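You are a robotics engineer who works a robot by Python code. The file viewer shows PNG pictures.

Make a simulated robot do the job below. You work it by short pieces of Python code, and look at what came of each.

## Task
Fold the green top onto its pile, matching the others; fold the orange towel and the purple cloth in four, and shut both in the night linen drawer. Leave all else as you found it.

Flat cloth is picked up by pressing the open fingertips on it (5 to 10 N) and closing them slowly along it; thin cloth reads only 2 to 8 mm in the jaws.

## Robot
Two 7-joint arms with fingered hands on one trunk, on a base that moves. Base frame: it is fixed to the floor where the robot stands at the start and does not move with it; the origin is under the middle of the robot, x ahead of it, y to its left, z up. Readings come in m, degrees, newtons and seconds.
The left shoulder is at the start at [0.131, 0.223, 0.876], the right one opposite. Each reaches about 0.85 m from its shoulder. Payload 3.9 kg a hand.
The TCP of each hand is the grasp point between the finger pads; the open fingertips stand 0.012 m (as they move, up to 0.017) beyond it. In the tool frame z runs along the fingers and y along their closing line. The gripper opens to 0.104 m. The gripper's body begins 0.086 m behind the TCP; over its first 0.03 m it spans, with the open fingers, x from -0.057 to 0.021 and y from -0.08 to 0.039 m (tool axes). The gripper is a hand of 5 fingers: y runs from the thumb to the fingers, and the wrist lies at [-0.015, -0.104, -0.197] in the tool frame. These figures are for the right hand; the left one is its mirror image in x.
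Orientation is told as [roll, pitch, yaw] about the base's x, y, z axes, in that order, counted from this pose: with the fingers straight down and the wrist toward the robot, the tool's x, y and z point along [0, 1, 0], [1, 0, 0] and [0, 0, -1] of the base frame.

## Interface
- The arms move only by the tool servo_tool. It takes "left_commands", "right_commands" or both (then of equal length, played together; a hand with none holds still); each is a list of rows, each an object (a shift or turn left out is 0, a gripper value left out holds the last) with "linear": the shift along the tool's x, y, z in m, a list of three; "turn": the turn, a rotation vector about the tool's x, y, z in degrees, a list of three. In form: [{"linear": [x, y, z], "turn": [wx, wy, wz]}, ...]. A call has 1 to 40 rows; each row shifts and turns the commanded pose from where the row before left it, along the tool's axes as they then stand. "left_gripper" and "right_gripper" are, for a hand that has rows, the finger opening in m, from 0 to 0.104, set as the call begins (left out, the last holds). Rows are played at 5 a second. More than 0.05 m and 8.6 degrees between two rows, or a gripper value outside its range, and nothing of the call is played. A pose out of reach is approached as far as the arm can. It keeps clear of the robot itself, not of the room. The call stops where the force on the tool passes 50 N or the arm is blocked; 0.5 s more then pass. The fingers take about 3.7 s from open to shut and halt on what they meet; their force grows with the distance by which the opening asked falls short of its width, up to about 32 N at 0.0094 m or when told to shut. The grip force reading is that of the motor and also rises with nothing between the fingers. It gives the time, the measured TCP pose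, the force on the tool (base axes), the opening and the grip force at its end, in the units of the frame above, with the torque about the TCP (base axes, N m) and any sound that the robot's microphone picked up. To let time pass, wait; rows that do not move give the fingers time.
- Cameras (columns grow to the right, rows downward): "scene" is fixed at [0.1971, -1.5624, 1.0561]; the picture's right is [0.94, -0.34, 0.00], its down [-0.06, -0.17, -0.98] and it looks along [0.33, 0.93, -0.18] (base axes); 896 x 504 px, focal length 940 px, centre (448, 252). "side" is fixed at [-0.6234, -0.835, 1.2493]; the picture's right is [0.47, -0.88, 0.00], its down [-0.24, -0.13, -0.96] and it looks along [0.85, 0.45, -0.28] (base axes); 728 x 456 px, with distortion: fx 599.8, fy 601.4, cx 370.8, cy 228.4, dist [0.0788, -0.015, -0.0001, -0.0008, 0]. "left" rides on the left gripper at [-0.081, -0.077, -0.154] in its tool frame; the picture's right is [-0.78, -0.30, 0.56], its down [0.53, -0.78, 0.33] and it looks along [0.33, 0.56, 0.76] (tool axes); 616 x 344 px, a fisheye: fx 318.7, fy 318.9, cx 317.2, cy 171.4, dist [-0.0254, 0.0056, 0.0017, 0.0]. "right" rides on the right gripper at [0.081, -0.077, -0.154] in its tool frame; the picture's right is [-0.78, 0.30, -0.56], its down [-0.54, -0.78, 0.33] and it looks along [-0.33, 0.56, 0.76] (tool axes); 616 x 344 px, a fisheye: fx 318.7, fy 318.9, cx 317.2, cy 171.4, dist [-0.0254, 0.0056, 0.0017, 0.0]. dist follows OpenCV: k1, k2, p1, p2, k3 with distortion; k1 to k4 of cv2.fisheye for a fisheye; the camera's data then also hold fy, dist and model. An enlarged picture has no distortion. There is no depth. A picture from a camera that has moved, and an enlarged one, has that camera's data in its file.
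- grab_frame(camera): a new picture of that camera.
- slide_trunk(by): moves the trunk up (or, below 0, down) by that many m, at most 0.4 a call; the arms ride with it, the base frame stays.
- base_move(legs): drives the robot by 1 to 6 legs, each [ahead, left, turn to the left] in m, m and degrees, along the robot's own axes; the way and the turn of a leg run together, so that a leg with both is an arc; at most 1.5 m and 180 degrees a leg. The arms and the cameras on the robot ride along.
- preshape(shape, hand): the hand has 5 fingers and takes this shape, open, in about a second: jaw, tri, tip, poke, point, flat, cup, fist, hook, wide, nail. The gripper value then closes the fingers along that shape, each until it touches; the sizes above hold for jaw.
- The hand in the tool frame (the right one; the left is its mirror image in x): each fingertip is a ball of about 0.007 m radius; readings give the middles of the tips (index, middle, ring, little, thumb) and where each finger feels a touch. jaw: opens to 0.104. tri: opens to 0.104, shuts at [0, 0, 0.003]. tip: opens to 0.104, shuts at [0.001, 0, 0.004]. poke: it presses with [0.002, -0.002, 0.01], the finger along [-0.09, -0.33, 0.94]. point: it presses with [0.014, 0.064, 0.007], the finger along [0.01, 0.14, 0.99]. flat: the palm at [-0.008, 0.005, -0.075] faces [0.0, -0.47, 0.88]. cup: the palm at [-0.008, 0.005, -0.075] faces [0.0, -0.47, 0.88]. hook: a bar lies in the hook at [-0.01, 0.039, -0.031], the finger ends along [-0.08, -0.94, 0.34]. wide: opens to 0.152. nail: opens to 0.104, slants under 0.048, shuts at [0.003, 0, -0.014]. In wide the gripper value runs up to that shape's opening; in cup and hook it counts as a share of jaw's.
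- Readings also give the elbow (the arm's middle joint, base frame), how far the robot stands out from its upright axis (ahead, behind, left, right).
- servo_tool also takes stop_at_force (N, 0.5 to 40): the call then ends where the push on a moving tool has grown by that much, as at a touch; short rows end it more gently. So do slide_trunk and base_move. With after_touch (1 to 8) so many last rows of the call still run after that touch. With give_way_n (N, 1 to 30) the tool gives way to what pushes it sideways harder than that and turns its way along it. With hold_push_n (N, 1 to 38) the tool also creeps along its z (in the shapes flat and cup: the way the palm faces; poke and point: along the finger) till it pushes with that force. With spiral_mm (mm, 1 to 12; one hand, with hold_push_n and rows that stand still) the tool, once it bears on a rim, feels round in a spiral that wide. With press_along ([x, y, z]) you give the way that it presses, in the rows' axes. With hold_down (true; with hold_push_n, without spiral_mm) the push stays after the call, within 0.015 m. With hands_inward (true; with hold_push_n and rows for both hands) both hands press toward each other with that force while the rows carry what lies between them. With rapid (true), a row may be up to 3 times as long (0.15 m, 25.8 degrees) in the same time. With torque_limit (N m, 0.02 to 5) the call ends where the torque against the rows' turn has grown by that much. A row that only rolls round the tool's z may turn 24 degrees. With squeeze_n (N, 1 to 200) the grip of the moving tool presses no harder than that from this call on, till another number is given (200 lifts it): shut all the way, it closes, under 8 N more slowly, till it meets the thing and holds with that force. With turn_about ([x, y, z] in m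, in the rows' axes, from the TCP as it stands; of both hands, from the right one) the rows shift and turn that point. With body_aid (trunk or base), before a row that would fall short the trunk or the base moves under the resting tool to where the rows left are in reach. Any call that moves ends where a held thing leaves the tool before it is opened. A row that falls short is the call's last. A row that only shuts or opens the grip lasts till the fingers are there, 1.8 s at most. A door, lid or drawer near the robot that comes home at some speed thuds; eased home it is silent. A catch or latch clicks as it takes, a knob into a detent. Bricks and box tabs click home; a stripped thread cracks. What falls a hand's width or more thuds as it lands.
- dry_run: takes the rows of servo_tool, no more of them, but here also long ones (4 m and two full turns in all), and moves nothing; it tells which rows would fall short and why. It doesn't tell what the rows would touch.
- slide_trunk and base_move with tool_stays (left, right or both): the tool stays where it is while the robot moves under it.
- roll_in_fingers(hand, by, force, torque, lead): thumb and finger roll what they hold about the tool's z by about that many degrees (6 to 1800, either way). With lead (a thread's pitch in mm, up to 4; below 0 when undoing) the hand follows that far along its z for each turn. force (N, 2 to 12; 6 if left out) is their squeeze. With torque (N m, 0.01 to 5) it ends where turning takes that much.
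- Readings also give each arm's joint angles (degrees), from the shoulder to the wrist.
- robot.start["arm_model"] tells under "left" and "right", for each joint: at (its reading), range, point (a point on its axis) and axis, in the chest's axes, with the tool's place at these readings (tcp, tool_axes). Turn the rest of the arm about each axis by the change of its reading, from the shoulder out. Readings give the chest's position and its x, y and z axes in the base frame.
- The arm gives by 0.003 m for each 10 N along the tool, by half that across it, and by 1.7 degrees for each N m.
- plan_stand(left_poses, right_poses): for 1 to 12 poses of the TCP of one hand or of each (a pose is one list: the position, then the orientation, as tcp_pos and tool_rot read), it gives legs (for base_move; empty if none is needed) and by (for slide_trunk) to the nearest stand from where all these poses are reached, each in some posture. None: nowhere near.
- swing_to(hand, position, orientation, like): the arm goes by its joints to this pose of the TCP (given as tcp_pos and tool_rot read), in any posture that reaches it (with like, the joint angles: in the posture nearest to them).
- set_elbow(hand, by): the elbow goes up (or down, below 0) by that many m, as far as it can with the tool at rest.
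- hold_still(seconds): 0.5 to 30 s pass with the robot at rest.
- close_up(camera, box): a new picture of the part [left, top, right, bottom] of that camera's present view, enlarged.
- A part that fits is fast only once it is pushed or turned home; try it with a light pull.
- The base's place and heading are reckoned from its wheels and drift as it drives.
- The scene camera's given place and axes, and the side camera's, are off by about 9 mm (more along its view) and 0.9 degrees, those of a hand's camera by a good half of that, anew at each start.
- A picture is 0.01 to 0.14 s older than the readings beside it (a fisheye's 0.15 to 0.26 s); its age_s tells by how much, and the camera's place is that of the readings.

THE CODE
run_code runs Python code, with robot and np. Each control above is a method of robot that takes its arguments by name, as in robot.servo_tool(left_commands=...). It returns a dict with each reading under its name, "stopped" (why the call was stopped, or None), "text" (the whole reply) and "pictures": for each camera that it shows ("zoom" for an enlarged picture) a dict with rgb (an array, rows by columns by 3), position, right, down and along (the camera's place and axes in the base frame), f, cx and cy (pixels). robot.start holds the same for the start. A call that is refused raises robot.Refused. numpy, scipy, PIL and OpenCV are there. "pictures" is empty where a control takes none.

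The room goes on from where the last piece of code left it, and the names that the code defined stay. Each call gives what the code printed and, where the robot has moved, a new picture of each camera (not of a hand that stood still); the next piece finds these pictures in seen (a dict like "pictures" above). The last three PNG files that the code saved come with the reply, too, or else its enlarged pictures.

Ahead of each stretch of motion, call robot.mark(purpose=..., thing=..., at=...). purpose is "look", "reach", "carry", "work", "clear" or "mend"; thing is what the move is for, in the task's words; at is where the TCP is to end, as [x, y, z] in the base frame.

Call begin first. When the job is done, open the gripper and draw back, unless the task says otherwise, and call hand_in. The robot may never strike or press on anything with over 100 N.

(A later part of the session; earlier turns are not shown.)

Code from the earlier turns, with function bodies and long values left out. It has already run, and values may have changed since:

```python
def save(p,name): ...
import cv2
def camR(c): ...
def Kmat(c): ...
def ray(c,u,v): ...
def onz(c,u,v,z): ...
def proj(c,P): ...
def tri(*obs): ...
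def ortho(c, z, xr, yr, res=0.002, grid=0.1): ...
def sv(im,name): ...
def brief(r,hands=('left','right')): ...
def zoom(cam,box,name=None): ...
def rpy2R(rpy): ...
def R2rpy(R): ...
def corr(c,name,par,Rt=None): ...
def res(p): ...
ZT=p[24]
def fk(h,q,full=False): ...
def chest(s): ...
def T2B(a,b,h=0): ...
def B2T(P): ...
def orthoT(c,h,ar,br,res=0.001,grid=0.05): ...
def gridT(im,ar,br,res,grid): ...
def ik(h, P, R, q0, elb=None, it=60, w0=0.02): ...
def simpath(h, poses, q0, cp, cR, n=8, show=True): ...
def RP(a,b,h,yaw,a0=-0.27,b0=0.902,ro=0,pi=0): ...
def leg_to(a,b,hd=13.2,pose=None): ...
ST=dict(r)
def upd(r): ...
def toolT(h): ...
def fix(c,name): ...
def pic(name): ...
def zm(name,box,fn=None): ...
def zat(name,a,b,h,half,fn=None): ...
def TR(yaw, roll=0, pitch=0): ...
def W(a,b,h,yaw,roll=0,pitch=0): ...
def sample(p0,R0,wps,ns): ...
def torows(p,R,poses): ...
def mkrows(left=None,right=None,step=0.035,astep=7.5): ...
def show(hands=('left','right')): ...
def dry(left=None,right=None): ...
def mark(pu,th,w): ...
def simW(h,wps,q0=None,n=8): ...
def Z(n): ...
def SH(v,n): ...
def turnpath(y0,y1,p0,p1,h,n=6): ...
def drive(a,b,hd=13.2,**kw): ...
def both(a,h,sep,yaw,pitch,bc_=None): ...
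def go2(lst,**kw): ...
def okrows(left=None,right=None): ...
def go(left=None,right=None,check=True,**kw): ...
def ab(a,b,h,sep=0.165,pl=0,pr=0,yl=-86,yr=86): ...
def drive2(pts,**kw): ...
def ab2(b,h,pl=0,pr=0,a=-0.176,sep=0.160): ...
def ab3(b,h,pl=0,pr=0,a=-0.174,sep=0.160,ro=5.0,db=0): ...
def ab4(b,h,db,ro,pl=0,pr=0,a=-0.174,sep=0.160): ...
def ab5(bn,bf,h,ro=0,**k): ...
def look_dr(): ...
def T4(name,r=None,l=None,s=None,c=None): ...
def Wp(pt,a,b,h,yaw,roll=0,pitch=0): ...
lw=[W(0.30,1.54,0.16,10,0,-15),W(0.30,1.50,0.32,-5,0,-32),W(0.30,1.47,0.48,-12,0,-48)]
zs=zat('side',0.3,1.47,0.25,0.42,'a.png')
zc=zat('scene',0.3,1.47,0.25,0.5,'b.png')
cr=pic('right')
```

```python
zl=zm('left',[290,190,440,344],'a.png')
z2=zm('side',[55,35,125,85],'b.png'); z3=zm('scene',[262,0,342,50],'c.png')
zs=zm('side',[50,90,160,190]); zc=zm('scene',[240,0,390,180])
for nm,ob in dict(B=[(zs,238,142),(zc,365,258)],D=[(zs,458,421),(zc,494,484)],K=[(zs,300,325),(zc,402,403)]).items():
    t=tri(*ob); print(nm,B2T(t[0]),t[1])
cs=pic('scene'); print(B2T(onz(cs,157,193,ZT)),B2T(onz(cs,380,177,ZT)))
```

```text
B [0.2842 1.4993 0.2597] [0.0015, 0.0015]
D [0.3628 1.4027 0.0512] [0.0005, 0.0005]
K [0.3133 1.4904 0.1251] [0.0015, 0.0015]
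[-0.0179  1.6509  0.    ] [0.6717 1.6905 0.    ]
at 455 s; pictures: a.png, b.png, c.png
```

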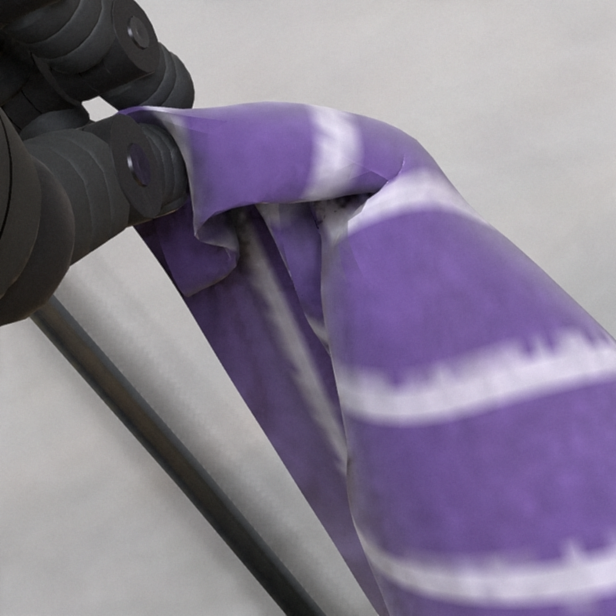

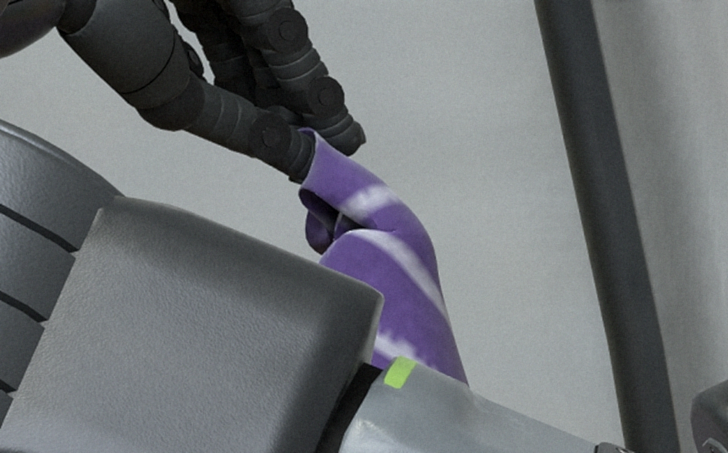

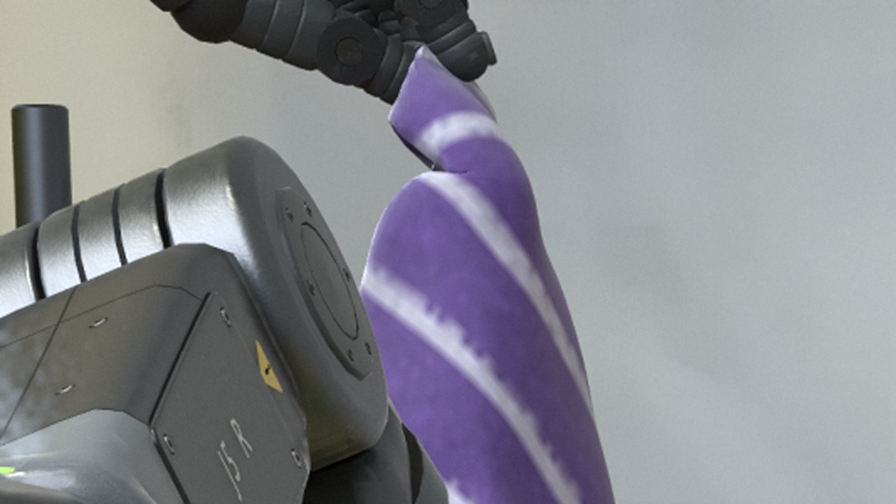

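```python
mark('carry','purple cloth',W(0.30,1.14,0.48,0))
drive(-0.29,1.0)
b0=B2T(np.r_[ST['robot x, y, heading'][:2],0]); print(b0)
lw=[W(0.37,0.97,0.46,5,0,-48),W(0.40,0.89,0.435,12,0,-48),W(0.38,0.96,0.36,14,0,-42),W(0.31,1.10,0.24,12,0,-30),W(0.235,1.22,0.13,6,0,-18),W(0.185,1.30,0.07,0,0,-10)]
rw=[W(0.165,0.80,0.16,33,0,-10),W(0.15,0.77,0.13,35,0,-10),W(0.15,0.77,0.13,35,0,-10),W(0.15,0.80,0.13,33,0,-10),W(0.15,0.87,0.13,28,0,-10),W(0.15,0.94,0.13,22,0,-8)]
print(okrows(lw,rw))
```

```text
base [-0.2899  1.0032] 13.1 None
[-0.2899  1.0032 -0.7767]
True
at 457 s; pictures: scene, right, left, side
```

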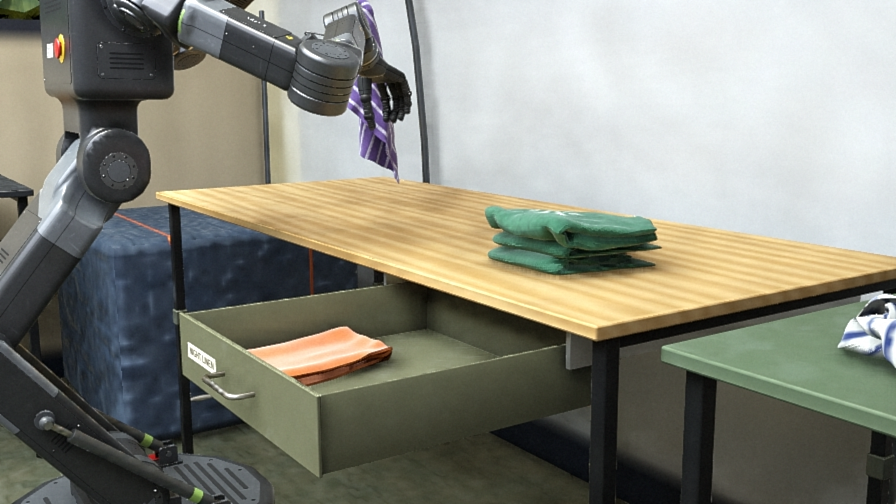

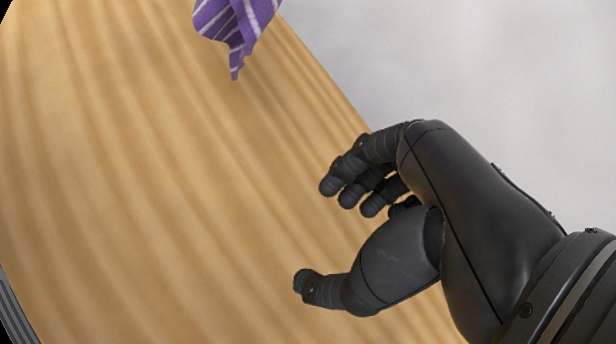

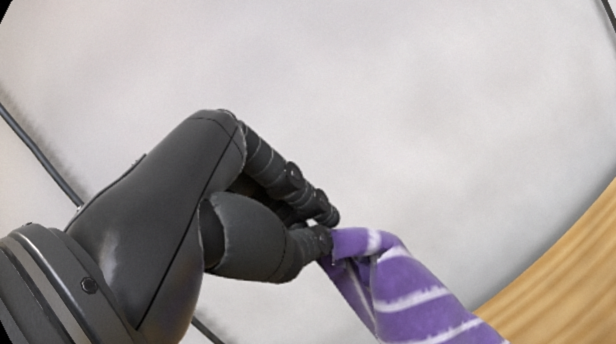

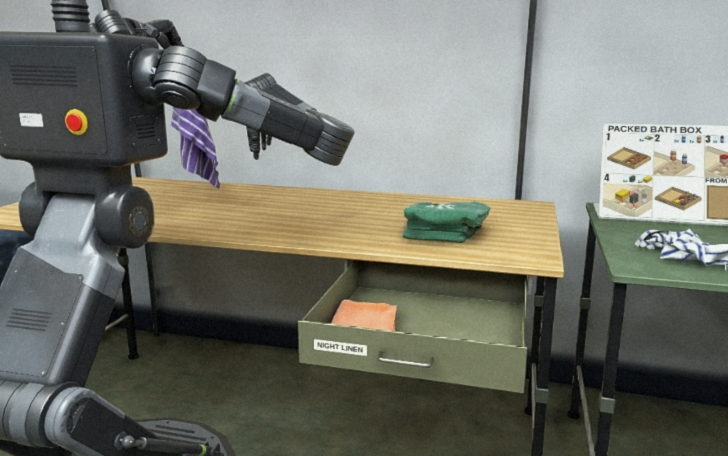

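```python
mark('work','purple cloth',lw[-1])
go(left=lw,right=rw,step=0.022)
cr=pic('right'); cl=pic('left')
sv(orthoT(cr,0.005,(0.02,0.56),(0.80,1.40),0.001),'a.png')
zc=zat('scene',0.28,1.1,0.03,0.3,'b.png')
```

```text
t=468.5 stop=None
  left T [0.1856 1.3013 0.0687] rpy [ -0.2 -10.2  -0.1] F [-0.2, -0.3, 0.0] w 0.0 ff 32.2 elb [-0.15  1.52  0.36] q [ 65  67 -94 113  18 -47  79]
  right T [0.1499 0.9429 0.1292] rpy [-0.1 -8.1 22.1] F [-0.2, 0.0, -0.7] w 0.0499 ff 0.0 elb [-0.08  0.62  0.21] q [ 41  32 -55 122  22 -79  44]
at 468 s; pictures: scene, right, left, side, a.png, b.png
```

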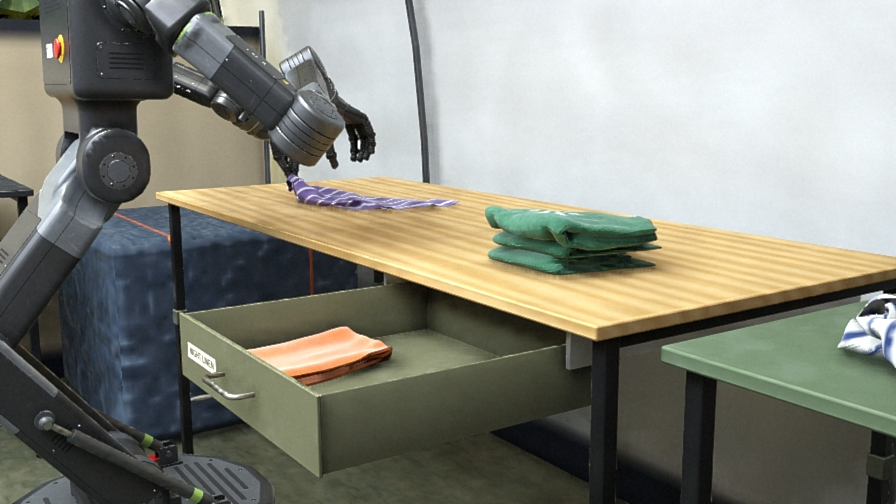

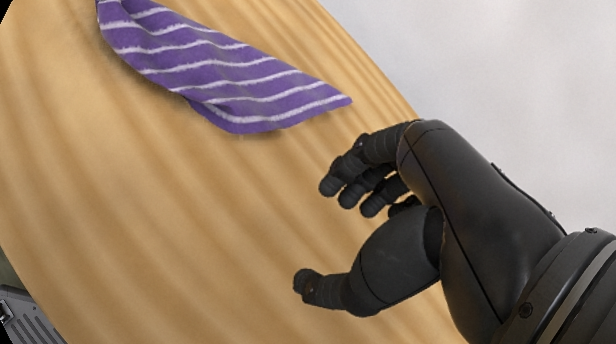

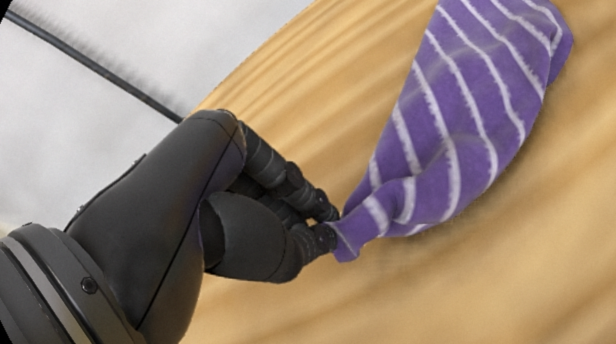

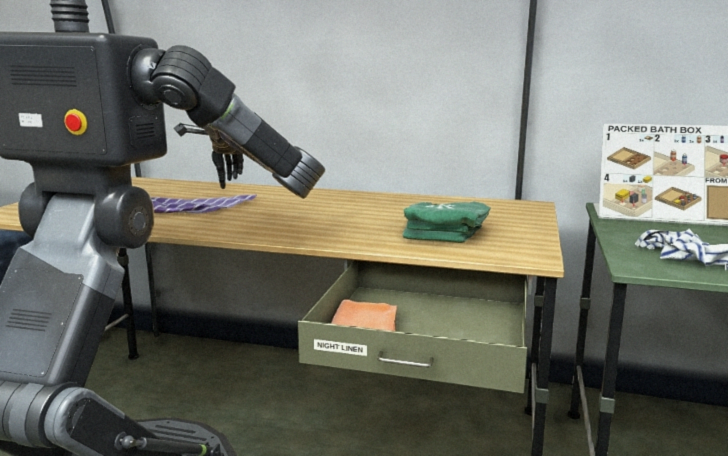

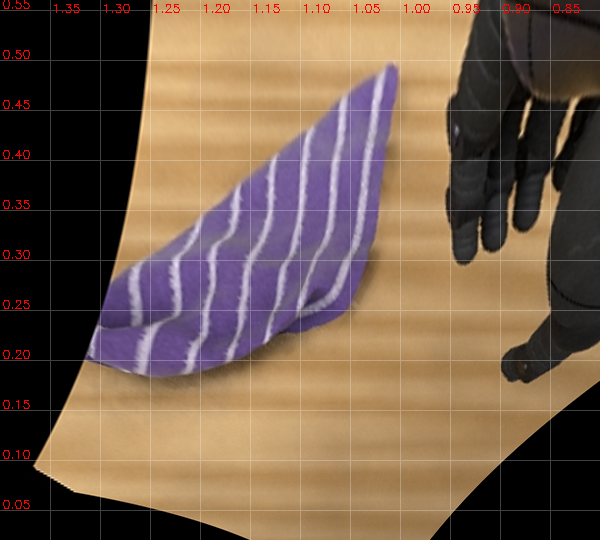

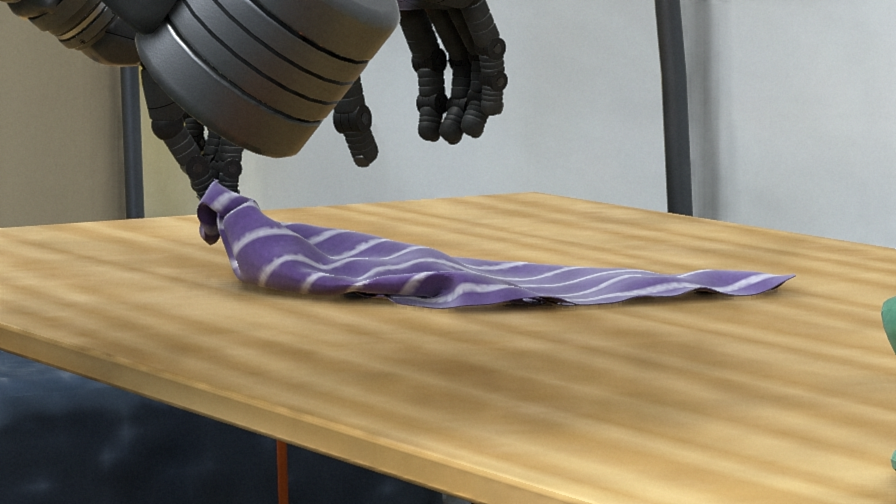

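```python
zr=zm('right',[150,40,300,150],'a.png')
zc=zat('scene',0.24,1.11,0.01,0.11,'b.png')
zr2=zm('right',[90,0,370,150])
zl=zm('left',[320,0,600,280])
sv(np.hstack([orthoT(zr2,0.005,(0.12,0.54),(0.96,1.36),0.0007),orthoT(zl,0.005,(0.12,0.54),(0.96,1.36),0.0007)]),'c.png')
```

```text
at 468 s; pictures: a.png, b.png, c.png
```

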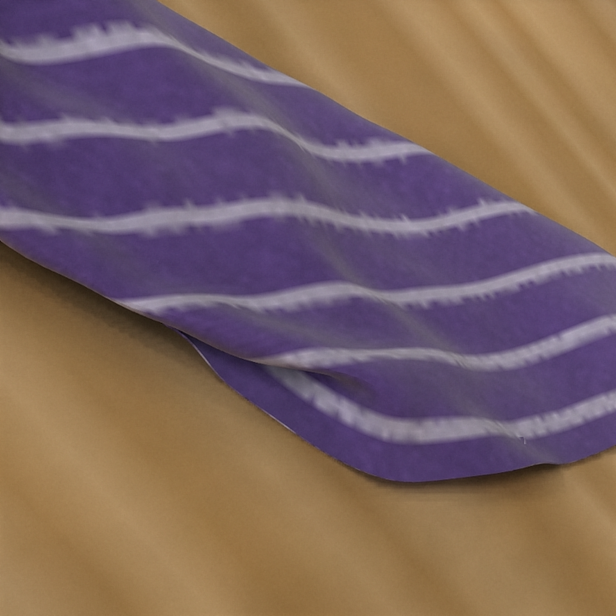

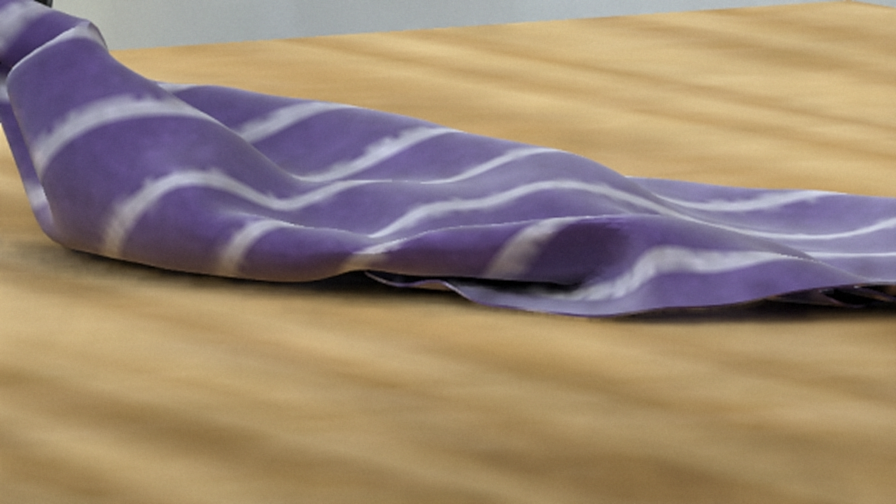

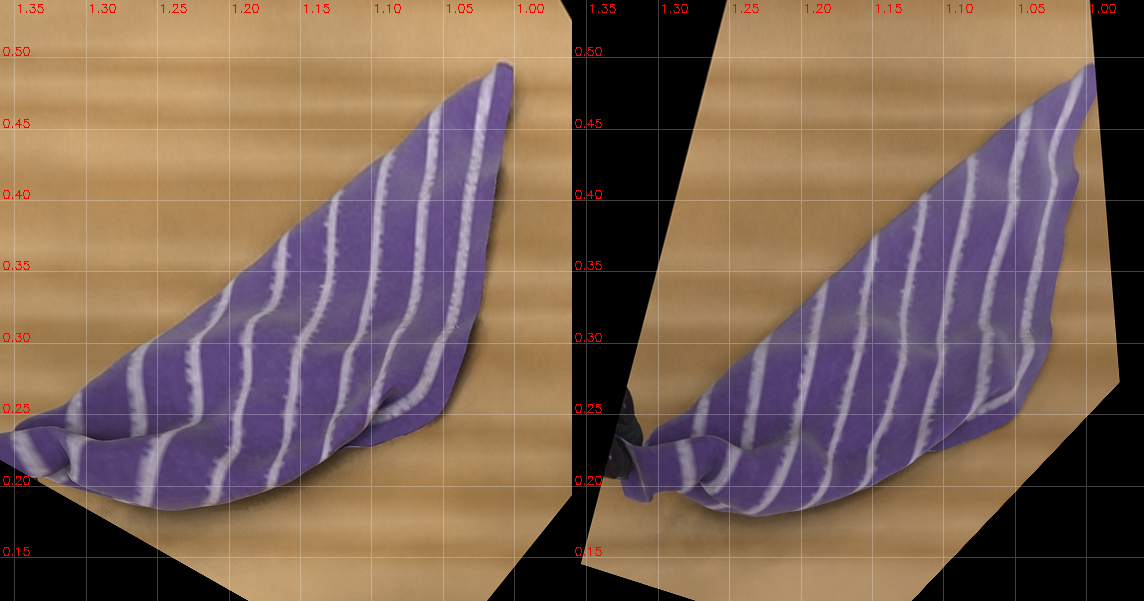

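```python
lw=[W(0.24,1.25,0.20,10,0,-22),W(0.30,1.18,0.34,24,0,-36),W(0.335,1.14,0.435,34,0,-45)]
rw=[W(0.15,0.945,0.15,26,0,-18),W(0.15,0.955,0.18,32,0,-30),W(0.15,0.965,0.20,36,0,-40)]
mark('mend','purple cloth',lw[-1])
go(left=lw,right=rw,step=0.024)
upd(robot.hold_still(seconds=1.5))
zs=zat('side',0.33,1.14,0.2,0.36,'a.png')
zc=zat('scene',0.33,1.14,0.2,0.42,'b.png')
zr=zat('right',0.33,1.14,0.22,0.2,'c.png')
```

```text
t=473.5 stop=None
  left T [0.3359 1.1398 0.4349] rpy [  0.4 -44.9  33.7] F [0.2, -0.5, 0.6] w 0.0 ff 32.0 elb [0.04 1.31 0.45] q [  96   19  -83   91   10 -108   83]
  right T [0.1508 0.9654 0.2   ] rpy [  0.  -39.5  35.9] F [0.7, -0.2, -1.8] w 0.0499 ff 0.0 elb [-0.14  0.57  0.21] q [ 30  42 -51 130   4 -43  45]
at 475 s; pictures: scene, right, left, side, a.png, b.png, c.png
```

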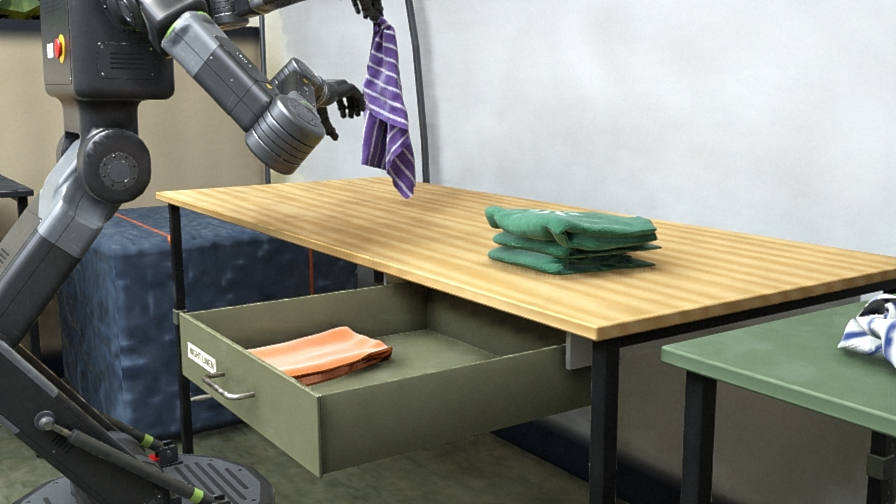

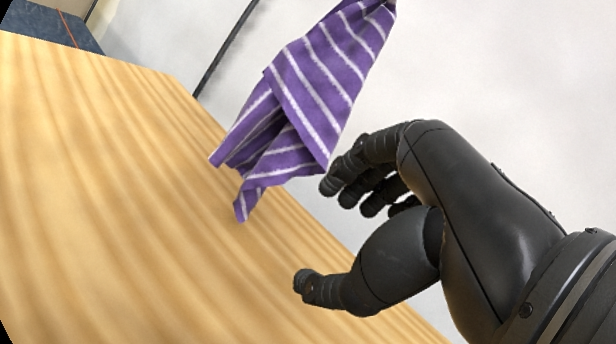

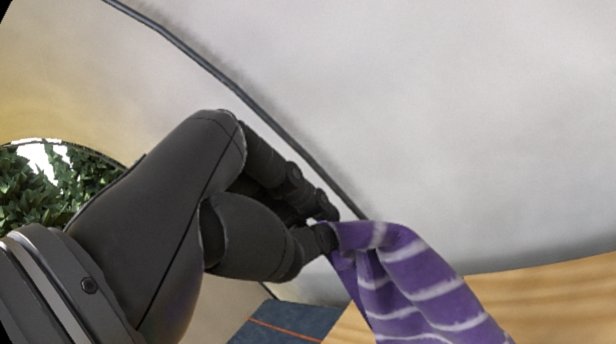

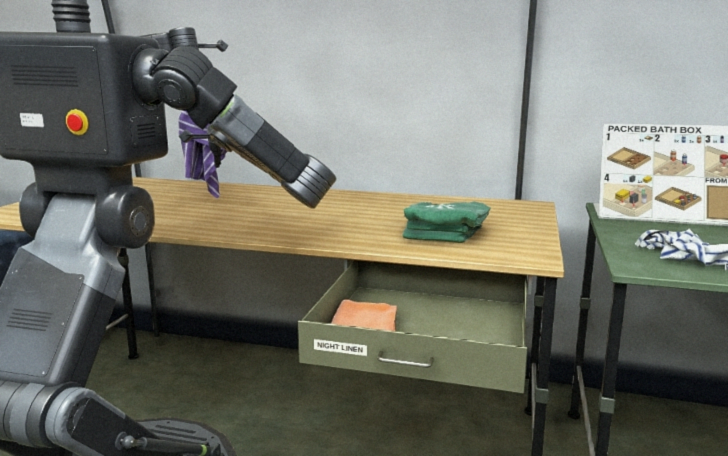

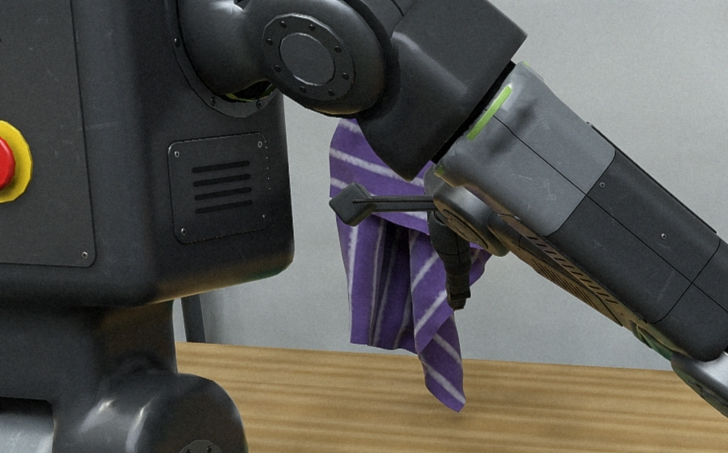

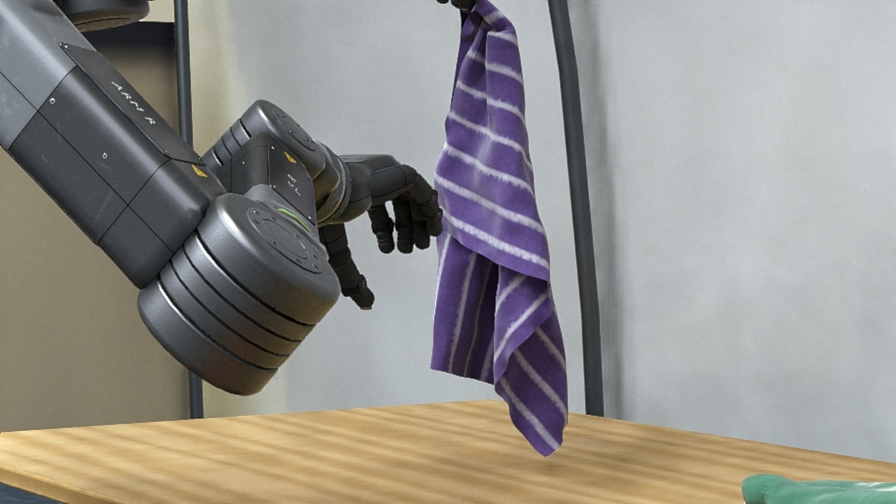

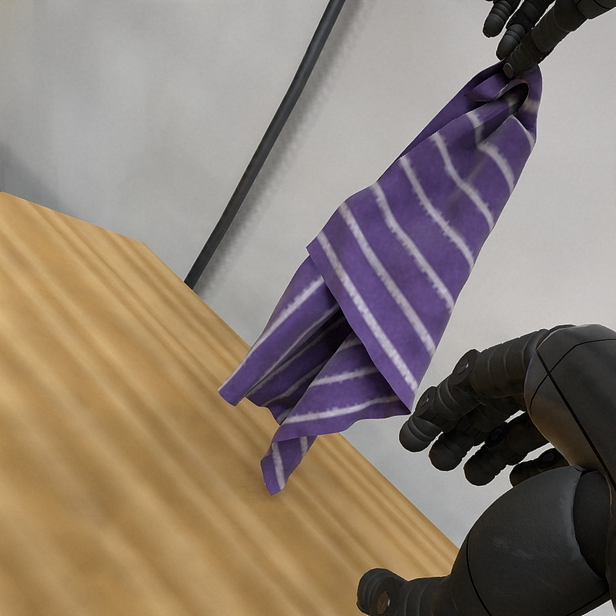

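```python
for nm,ob in dict(A=[(zr,219,392),(zs,351,342),(zc,431,369)],A2=[(zr,237,405),(zc,449,374)],B=[(zr,307,247),(zc,437,224)],E=[(zr,410,413),(zc,550,282)],F=[(zr,272,442),(zc,495,386)],D=[(zr,278,493),(zs,460,411),(zc,546,457)]).items():
    t=tri(*ob); print(nm,B2T(t[0]),t[1])
z1=zm('right',[190,50,300,200],'a.png')
z2=zm('scene',[320,80,440,205],'b.png')
z3=zm('side',[150,105,250,205],'c.png')
```

```text
A [0.3205 1.1637 0.0923] [0.0068, 0.0062, 0.0006]
A2 [0.3376 1.1601 0.0863] [0.0011, 0.0011]
B [0.3521 1.2032 0.2276] [0.0021, 0.0021]
E [0.3795 1.0443 0.1764] [0.0003, 0.0003]
F [0.3648 1.1235 0.0745] [0.0033, 0.0033]
D [0.4131 1.1043 0.0098] [0.0041, 0.0055, 0.0024]
at 475 s; pictures: a.png, b.png, c.png
```

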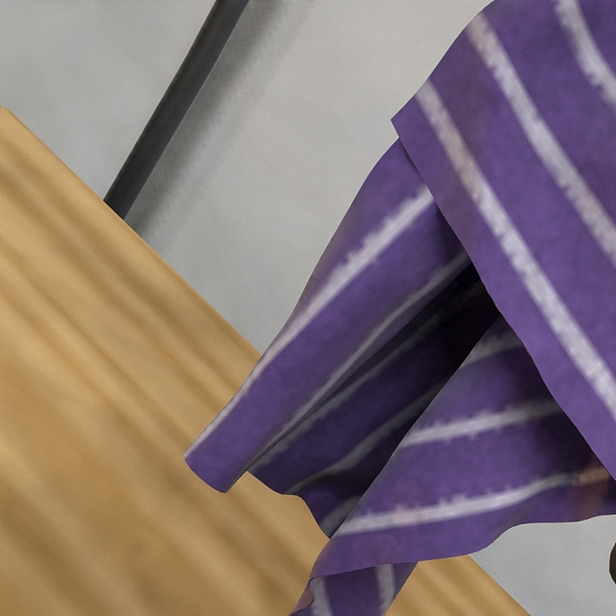

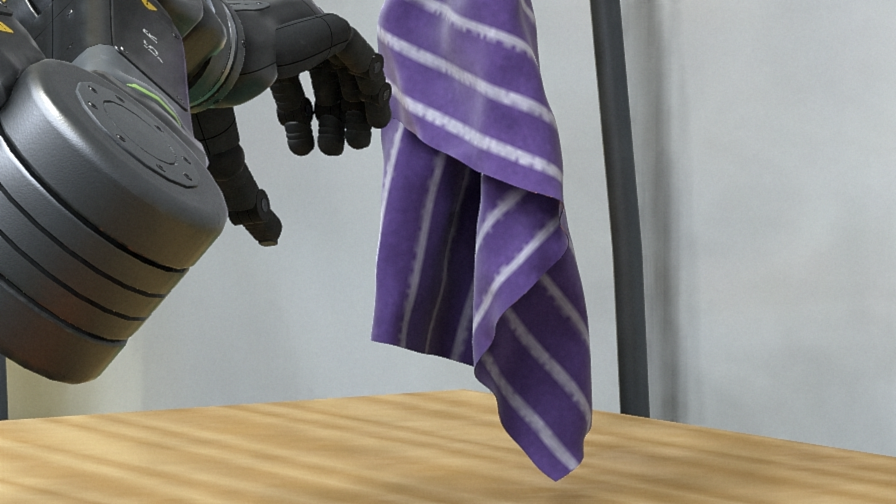

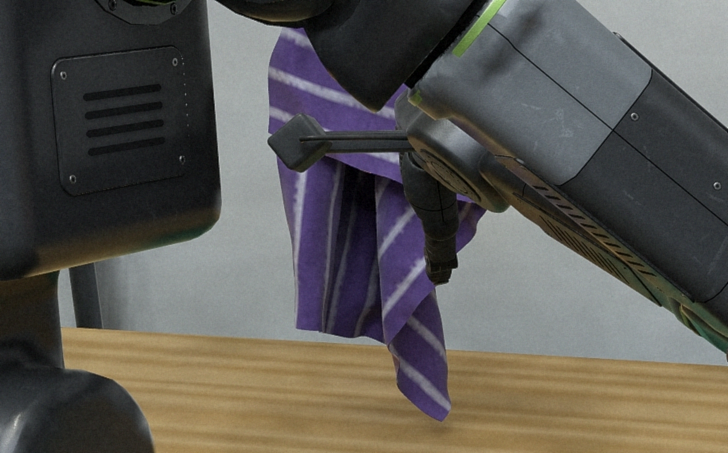

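```python
print(robot.start['arm_model']['right'])
def back(w,d): return (w[0]-d*w[1][:,2],w[1])
for yw,ro in((-35,68),(-25,60),(-35,55)):
    tg=W(0.33,1.178,0.118,yw,ro,0)
    rw=[W(0.19,1.02,0.18,5,35,-22),back(tg,0.11),tg]
    print(yw,ro,B2T(rw[1][0]),okrows(right=rw))
    try: print(simW('right',rw))
    except Exception as e: print(e)
```

```text
{'at': [54.79, 122.85, -16.5, 126.25, -74.0, 52.29, -152.06], 'range': [[-66.0, 170.0], [-23.0, 147.0], [-147.0, 147.0], [2.0, 144.0], [-164.0, 164.0], [-115.0, 115.0], [-172.0, 172.0]], 'point': [[0.0371, -0.1522, 0.0], [0.0371, -0.2217, 0.0001], [-0.0066, -0.3042, 0.0308], [-0.0937, -0.4997, 0.1155], [-0.0084, -0.479, 0.1609], [0.1693, -0.4024, 0.2304], [0.2182, -0.4025, 0.2051]], 'axis': [[-0.0007, -1.0, 0.0014], [-0.5741, -0.0008, -0.8188], [-0.4447, -0.8393, 0.3126], [-0.496, 0.5214, 0.6943], [0.8644, 0.3724, 0.3378], [-0.2159, 0.8817, -0.4194], [0.888, -0.0013, -0.4599]], 'slides': [False, False, False, False, False, False, False], 'tcp': [0.3488, -0.3879, 0.0976], 'tool_axes': [[-0.0006, 1.0, -0.0039], [0.9017, 0.0022, 0.4324], [0.4324, -0.0033, -0.9017]]}
-35 68 [0.2715 1.0945 0.1592] True
right [0.19 1.02 0.18] q [ 30  25 -45 116  15 -52  61] err 0.000 0.0 elb [-0.11  0.65  0.17] wr [0.05 0.88 0.28]
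right [0.27 1.09 0.16] q [ 18  -9 -32  93 -23 -43 101] err 0.000 0.0 elb [-0.16  0.84  0.12] wr [0.08 1.   0.22]
right [0.33 1.18 0.12] q [ 35 -16 -40  59 -39 -34 129] err 0.000 0.0 elb [-0.09  0.88  0.17] wr [0.14 1.08 0.18]
[array([ 30.2183,  25.0671, -45.033 , 116.4434,  15.0694, -52.4757,  61.4905]), array([ 18.4479,  -9.318 , -31.6029,  92.7195, -23.4125, -43.2438, 100.5145]), array([ 34.8456, -15.8439, -40.4253,  59.0495, -39.0555, -34.3656, 129.4189])]
-25 60 [0.2897 1.0917 0.173 ] True
right [0.19 1.02 0.18] q [ 30  25 -45 116  15 -52  61] err 0.000 0.0 elb [-0.11  0.65  0.17] wr [0.05 0.88 0.28]
right [0.29 1.09 0.17] q [ 30  -2 -35  91  -2 -51  89] err 0.000 0.0 elb [-0.1   0.8   0.15] wr [0.12 0.97 0.26]
right [0.33 1.18 0.12] q [ 40 -11 -44  61 -13 -36 106] err 0.000 0.0 elb [-0.06  0.86  0.19] wr [0.16 1.06 0.2 ]
[array([ 30.2183,  25.0671, -45.033 , 116.4434,  15.0694, -52.4757,  61.4905]), array([ 30.0592,  -1.7219, -34.9534,  91.0463,  -1.8511, -51.0578,  88.9119]), array([ 40.0718, -11.1707, -43.6439,  61.0507, -12.9106, -36.0742, 105.9237])]
-35 55 [0.2783 1.1042 0.1811] True
right [0.19 1.02 0.18] q [ 30  25 -45 116  15 -52  61] err 0.000 0.0 elb [-0.11  0.65  0.17] wr [0.05 0.88 0.28]
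right [0.28 1.1  0.18] q [ 31  -8 -39  92 -18 -64  99] err 0.000 0.0 elb [-0.1   0.83  0.15] wr [0.1  1.02 0.28]
right [0.33 1.18 0.12] q [ 44 -14 -50  59 -21 -50 120] err 0.000 0.0 elb [-0.05  0.87  0.2 ] wr [0.15 1.1  0.22]
[array([ 30.2183,  25.0671, -45.033 , 116.4434,  15.0694, -52.4757,  61.4905]), array([ 30.5392,  -7.7471, -38.75  ,  92.0925, -17.6739, -64.467 ,  98.5632]), array([ 43.5946, -13.6196, -50.3745,  59.1931, -21.1997, -50.0719, 120.0902])]
at 475 s; pictures: scene, side
```

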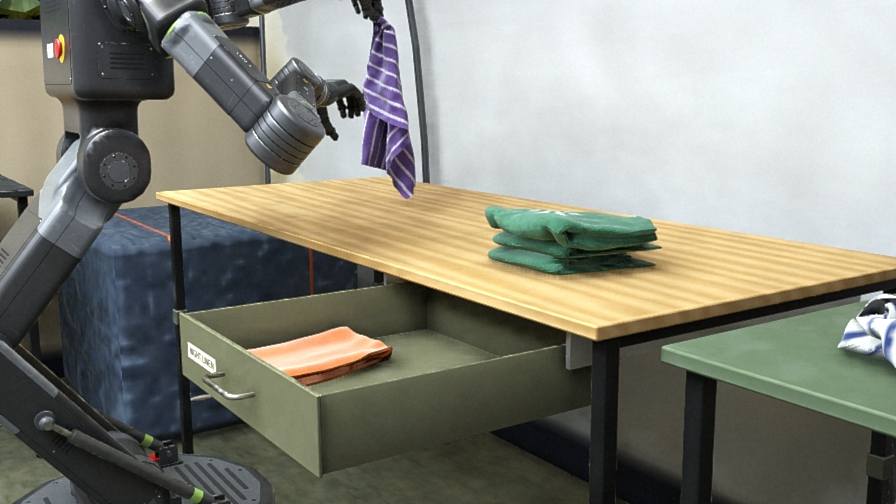

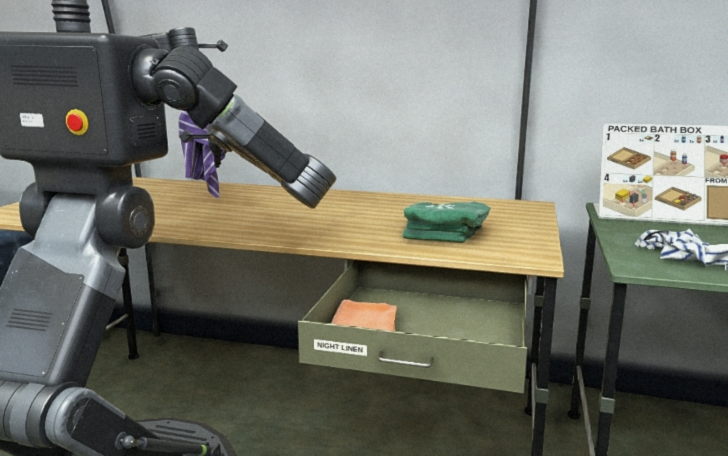

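```python
z1_old=z1; zr_old=zr
tg=W(0.33,1.178,0.118,-28,60,0)
rw=[W(0.20,1.03,0.185,5,35,-22),back(tg,0.10)]
mark('reach','purple cloth',tg)
go(right=rw,rg=0.04,step=0.03)
zr=zat('right',0.335,1.17,0.12,0.09,'a.png')
z2=zm('scene',[320,80,440,205],'b.png')
```

```text
t=478.2 stop=None
  right T [0.2893 1.1015 0.1671] rpy [ 59.6   0.  -28.2] F [1.0, -0.2, -2.4] w 0.0393 ff 0.1 elb [-0.09  0.79  0.15] q [ 33   0 -42  90  -8 -53 101]
at 478 s; pictures: scene, right, side, a.png, b.png
```

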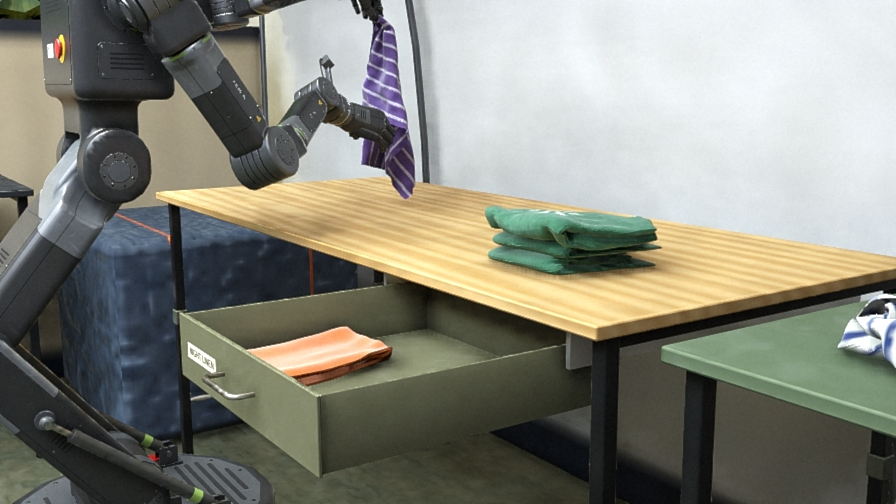

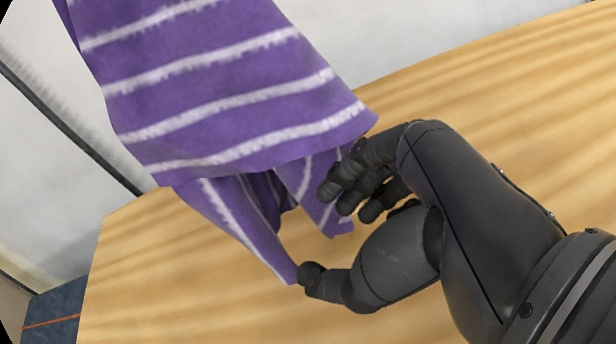

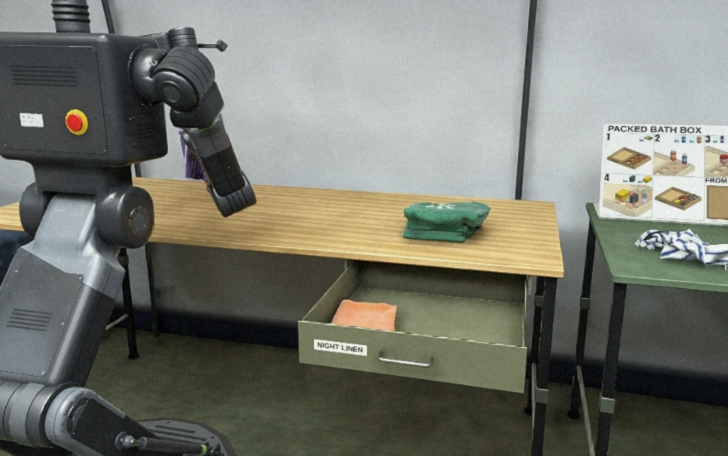

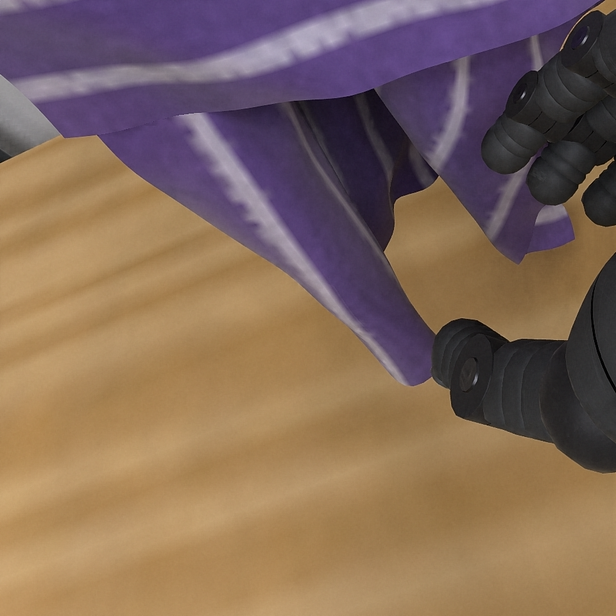

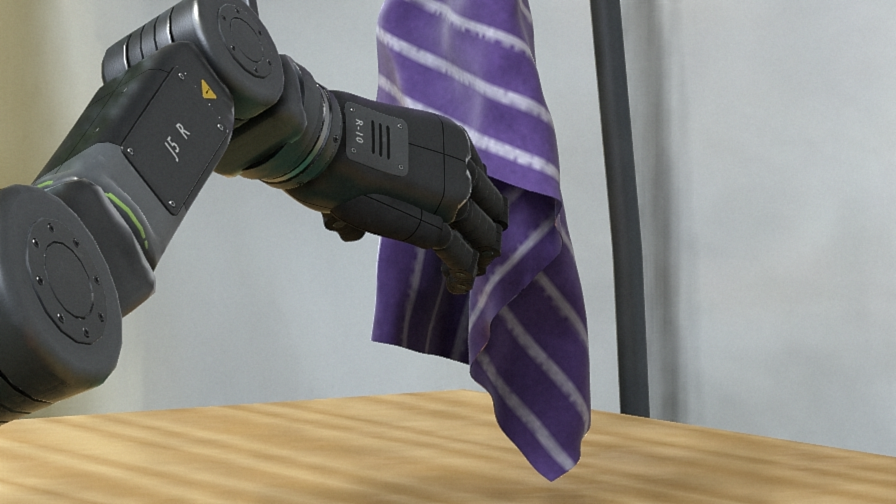

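```python
for nm,ob in dict(s1=[(zr,400,381),(z1_old,187,458)],r=[(zr,428,379),(z1_old,222,491)],s2=[(zr,383,251),(z1_old,246,471)],F=[(zr,520,262),(z1_old,313,577)],k=[(zr,396,198),(z1_old,290,494)]).items():
    t=tri(*ob); print(nm,B2T(t[0]),t[1])
```

```text
s1 [0.2987 1.1599 0.1017] [0.002, 0.002]
r [0.2971 1.1456 0.1029] [0.0063, 0.0063]
s2 [0.3645 1.1745 0.0832] [0.0011, 0.0011]
F [0.3379 1.1155 0.0842] [0.0033, 0.0033]
k [0.3957 1.1699 0.0754] [0.0008, 0.0008]
at 478 s; pictures: none, as the robot has not moved
```

```python
tg=W(0.323,1.171,0.123,-38,62,0)
rw=[back(tg,0.05),tg]
print(okrows(right=rw))
go(right=rw,step=0.012)
zr=zm('right',[220,150,400,330],'a.png')
z2=zm('scene',[330,110,420,185],'b.png')
```

```text
True
t=481.2 stop=None
  right T [0.3236 1.1705 0.1225] rpy [ 62.3   0.1 -37.6] F [0.8, -0.5, -2.7] w 0.0393 ff 0.1 elb [-0.05  0.85  0.19] q [ 42  -9 -56  64 -27 -50 134]
at 482 s; pictures: scene, right, side, a.png, b.png
```

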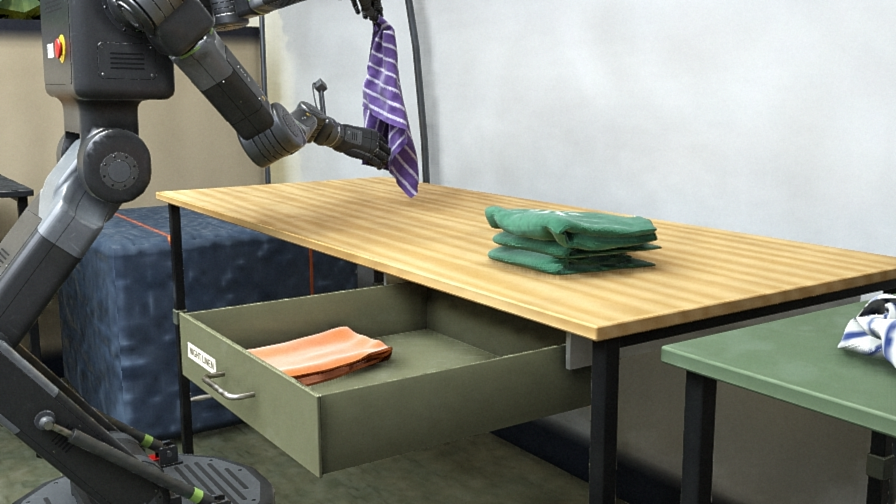

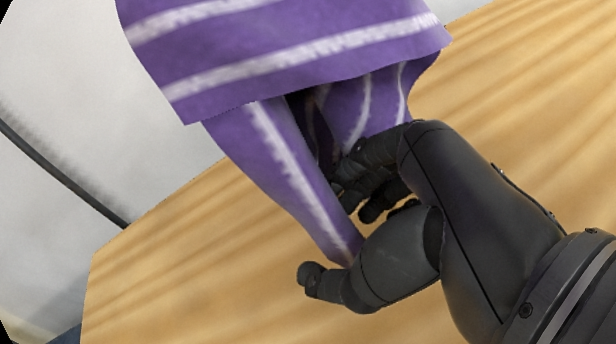

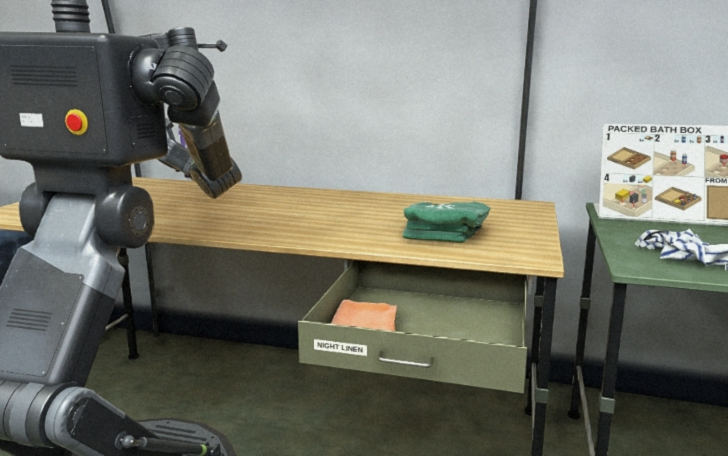

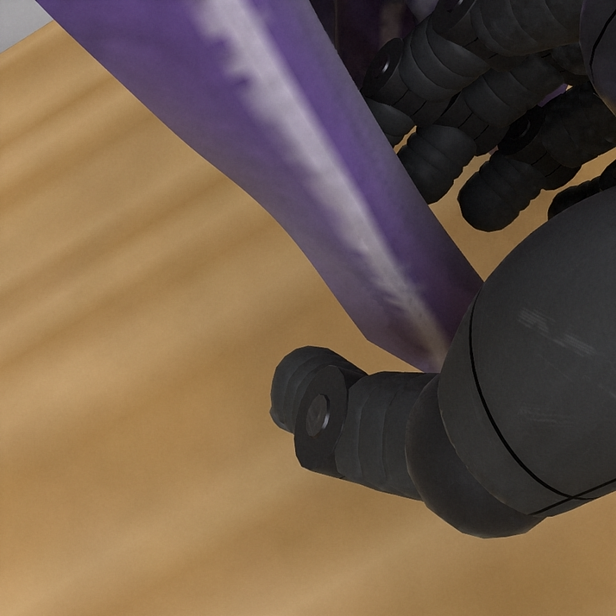

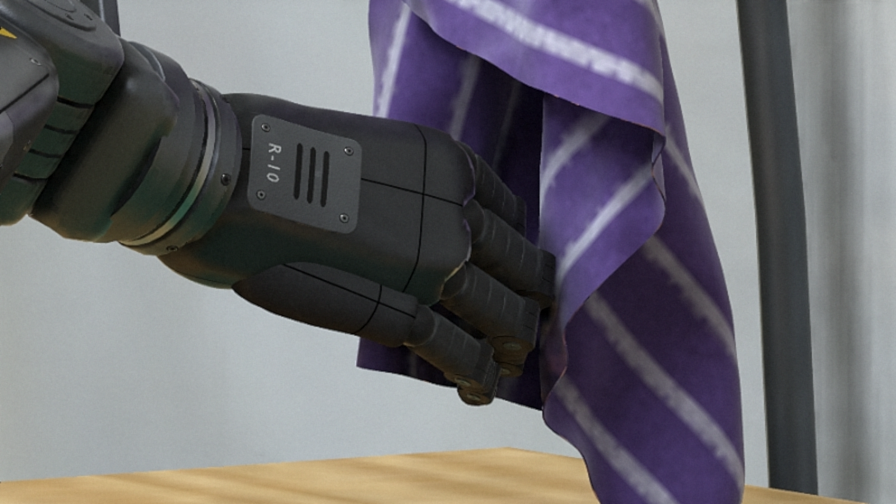

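```python
tg2=W(0.323,1.171,0.116,-38,62,0)
go(right=[tg2,tg2,tg2],rg=0.0,step=0.002,quiet=True)
upd(robot.servo_tool(right_commands=Z(4))); show(['right'])
zr=zm('right',[220,150,400,330],'a.png')
z2=zm('scene',[330,110,420,185],'b.png')
```

```text
t=484.3 stop=None
  right T [0.3231 1.171  0.1164] rpy [ 62.2  -0.3 -38.1] F [0.7, -0.3, -2.3] w 0.0 ff 32.0 elb [-0.04  0.84  0.2 ] q [ 46  -7 -64  63 -24 -52 142]
at 484 s; pictures: scene, right, side, a.png, b.png
```

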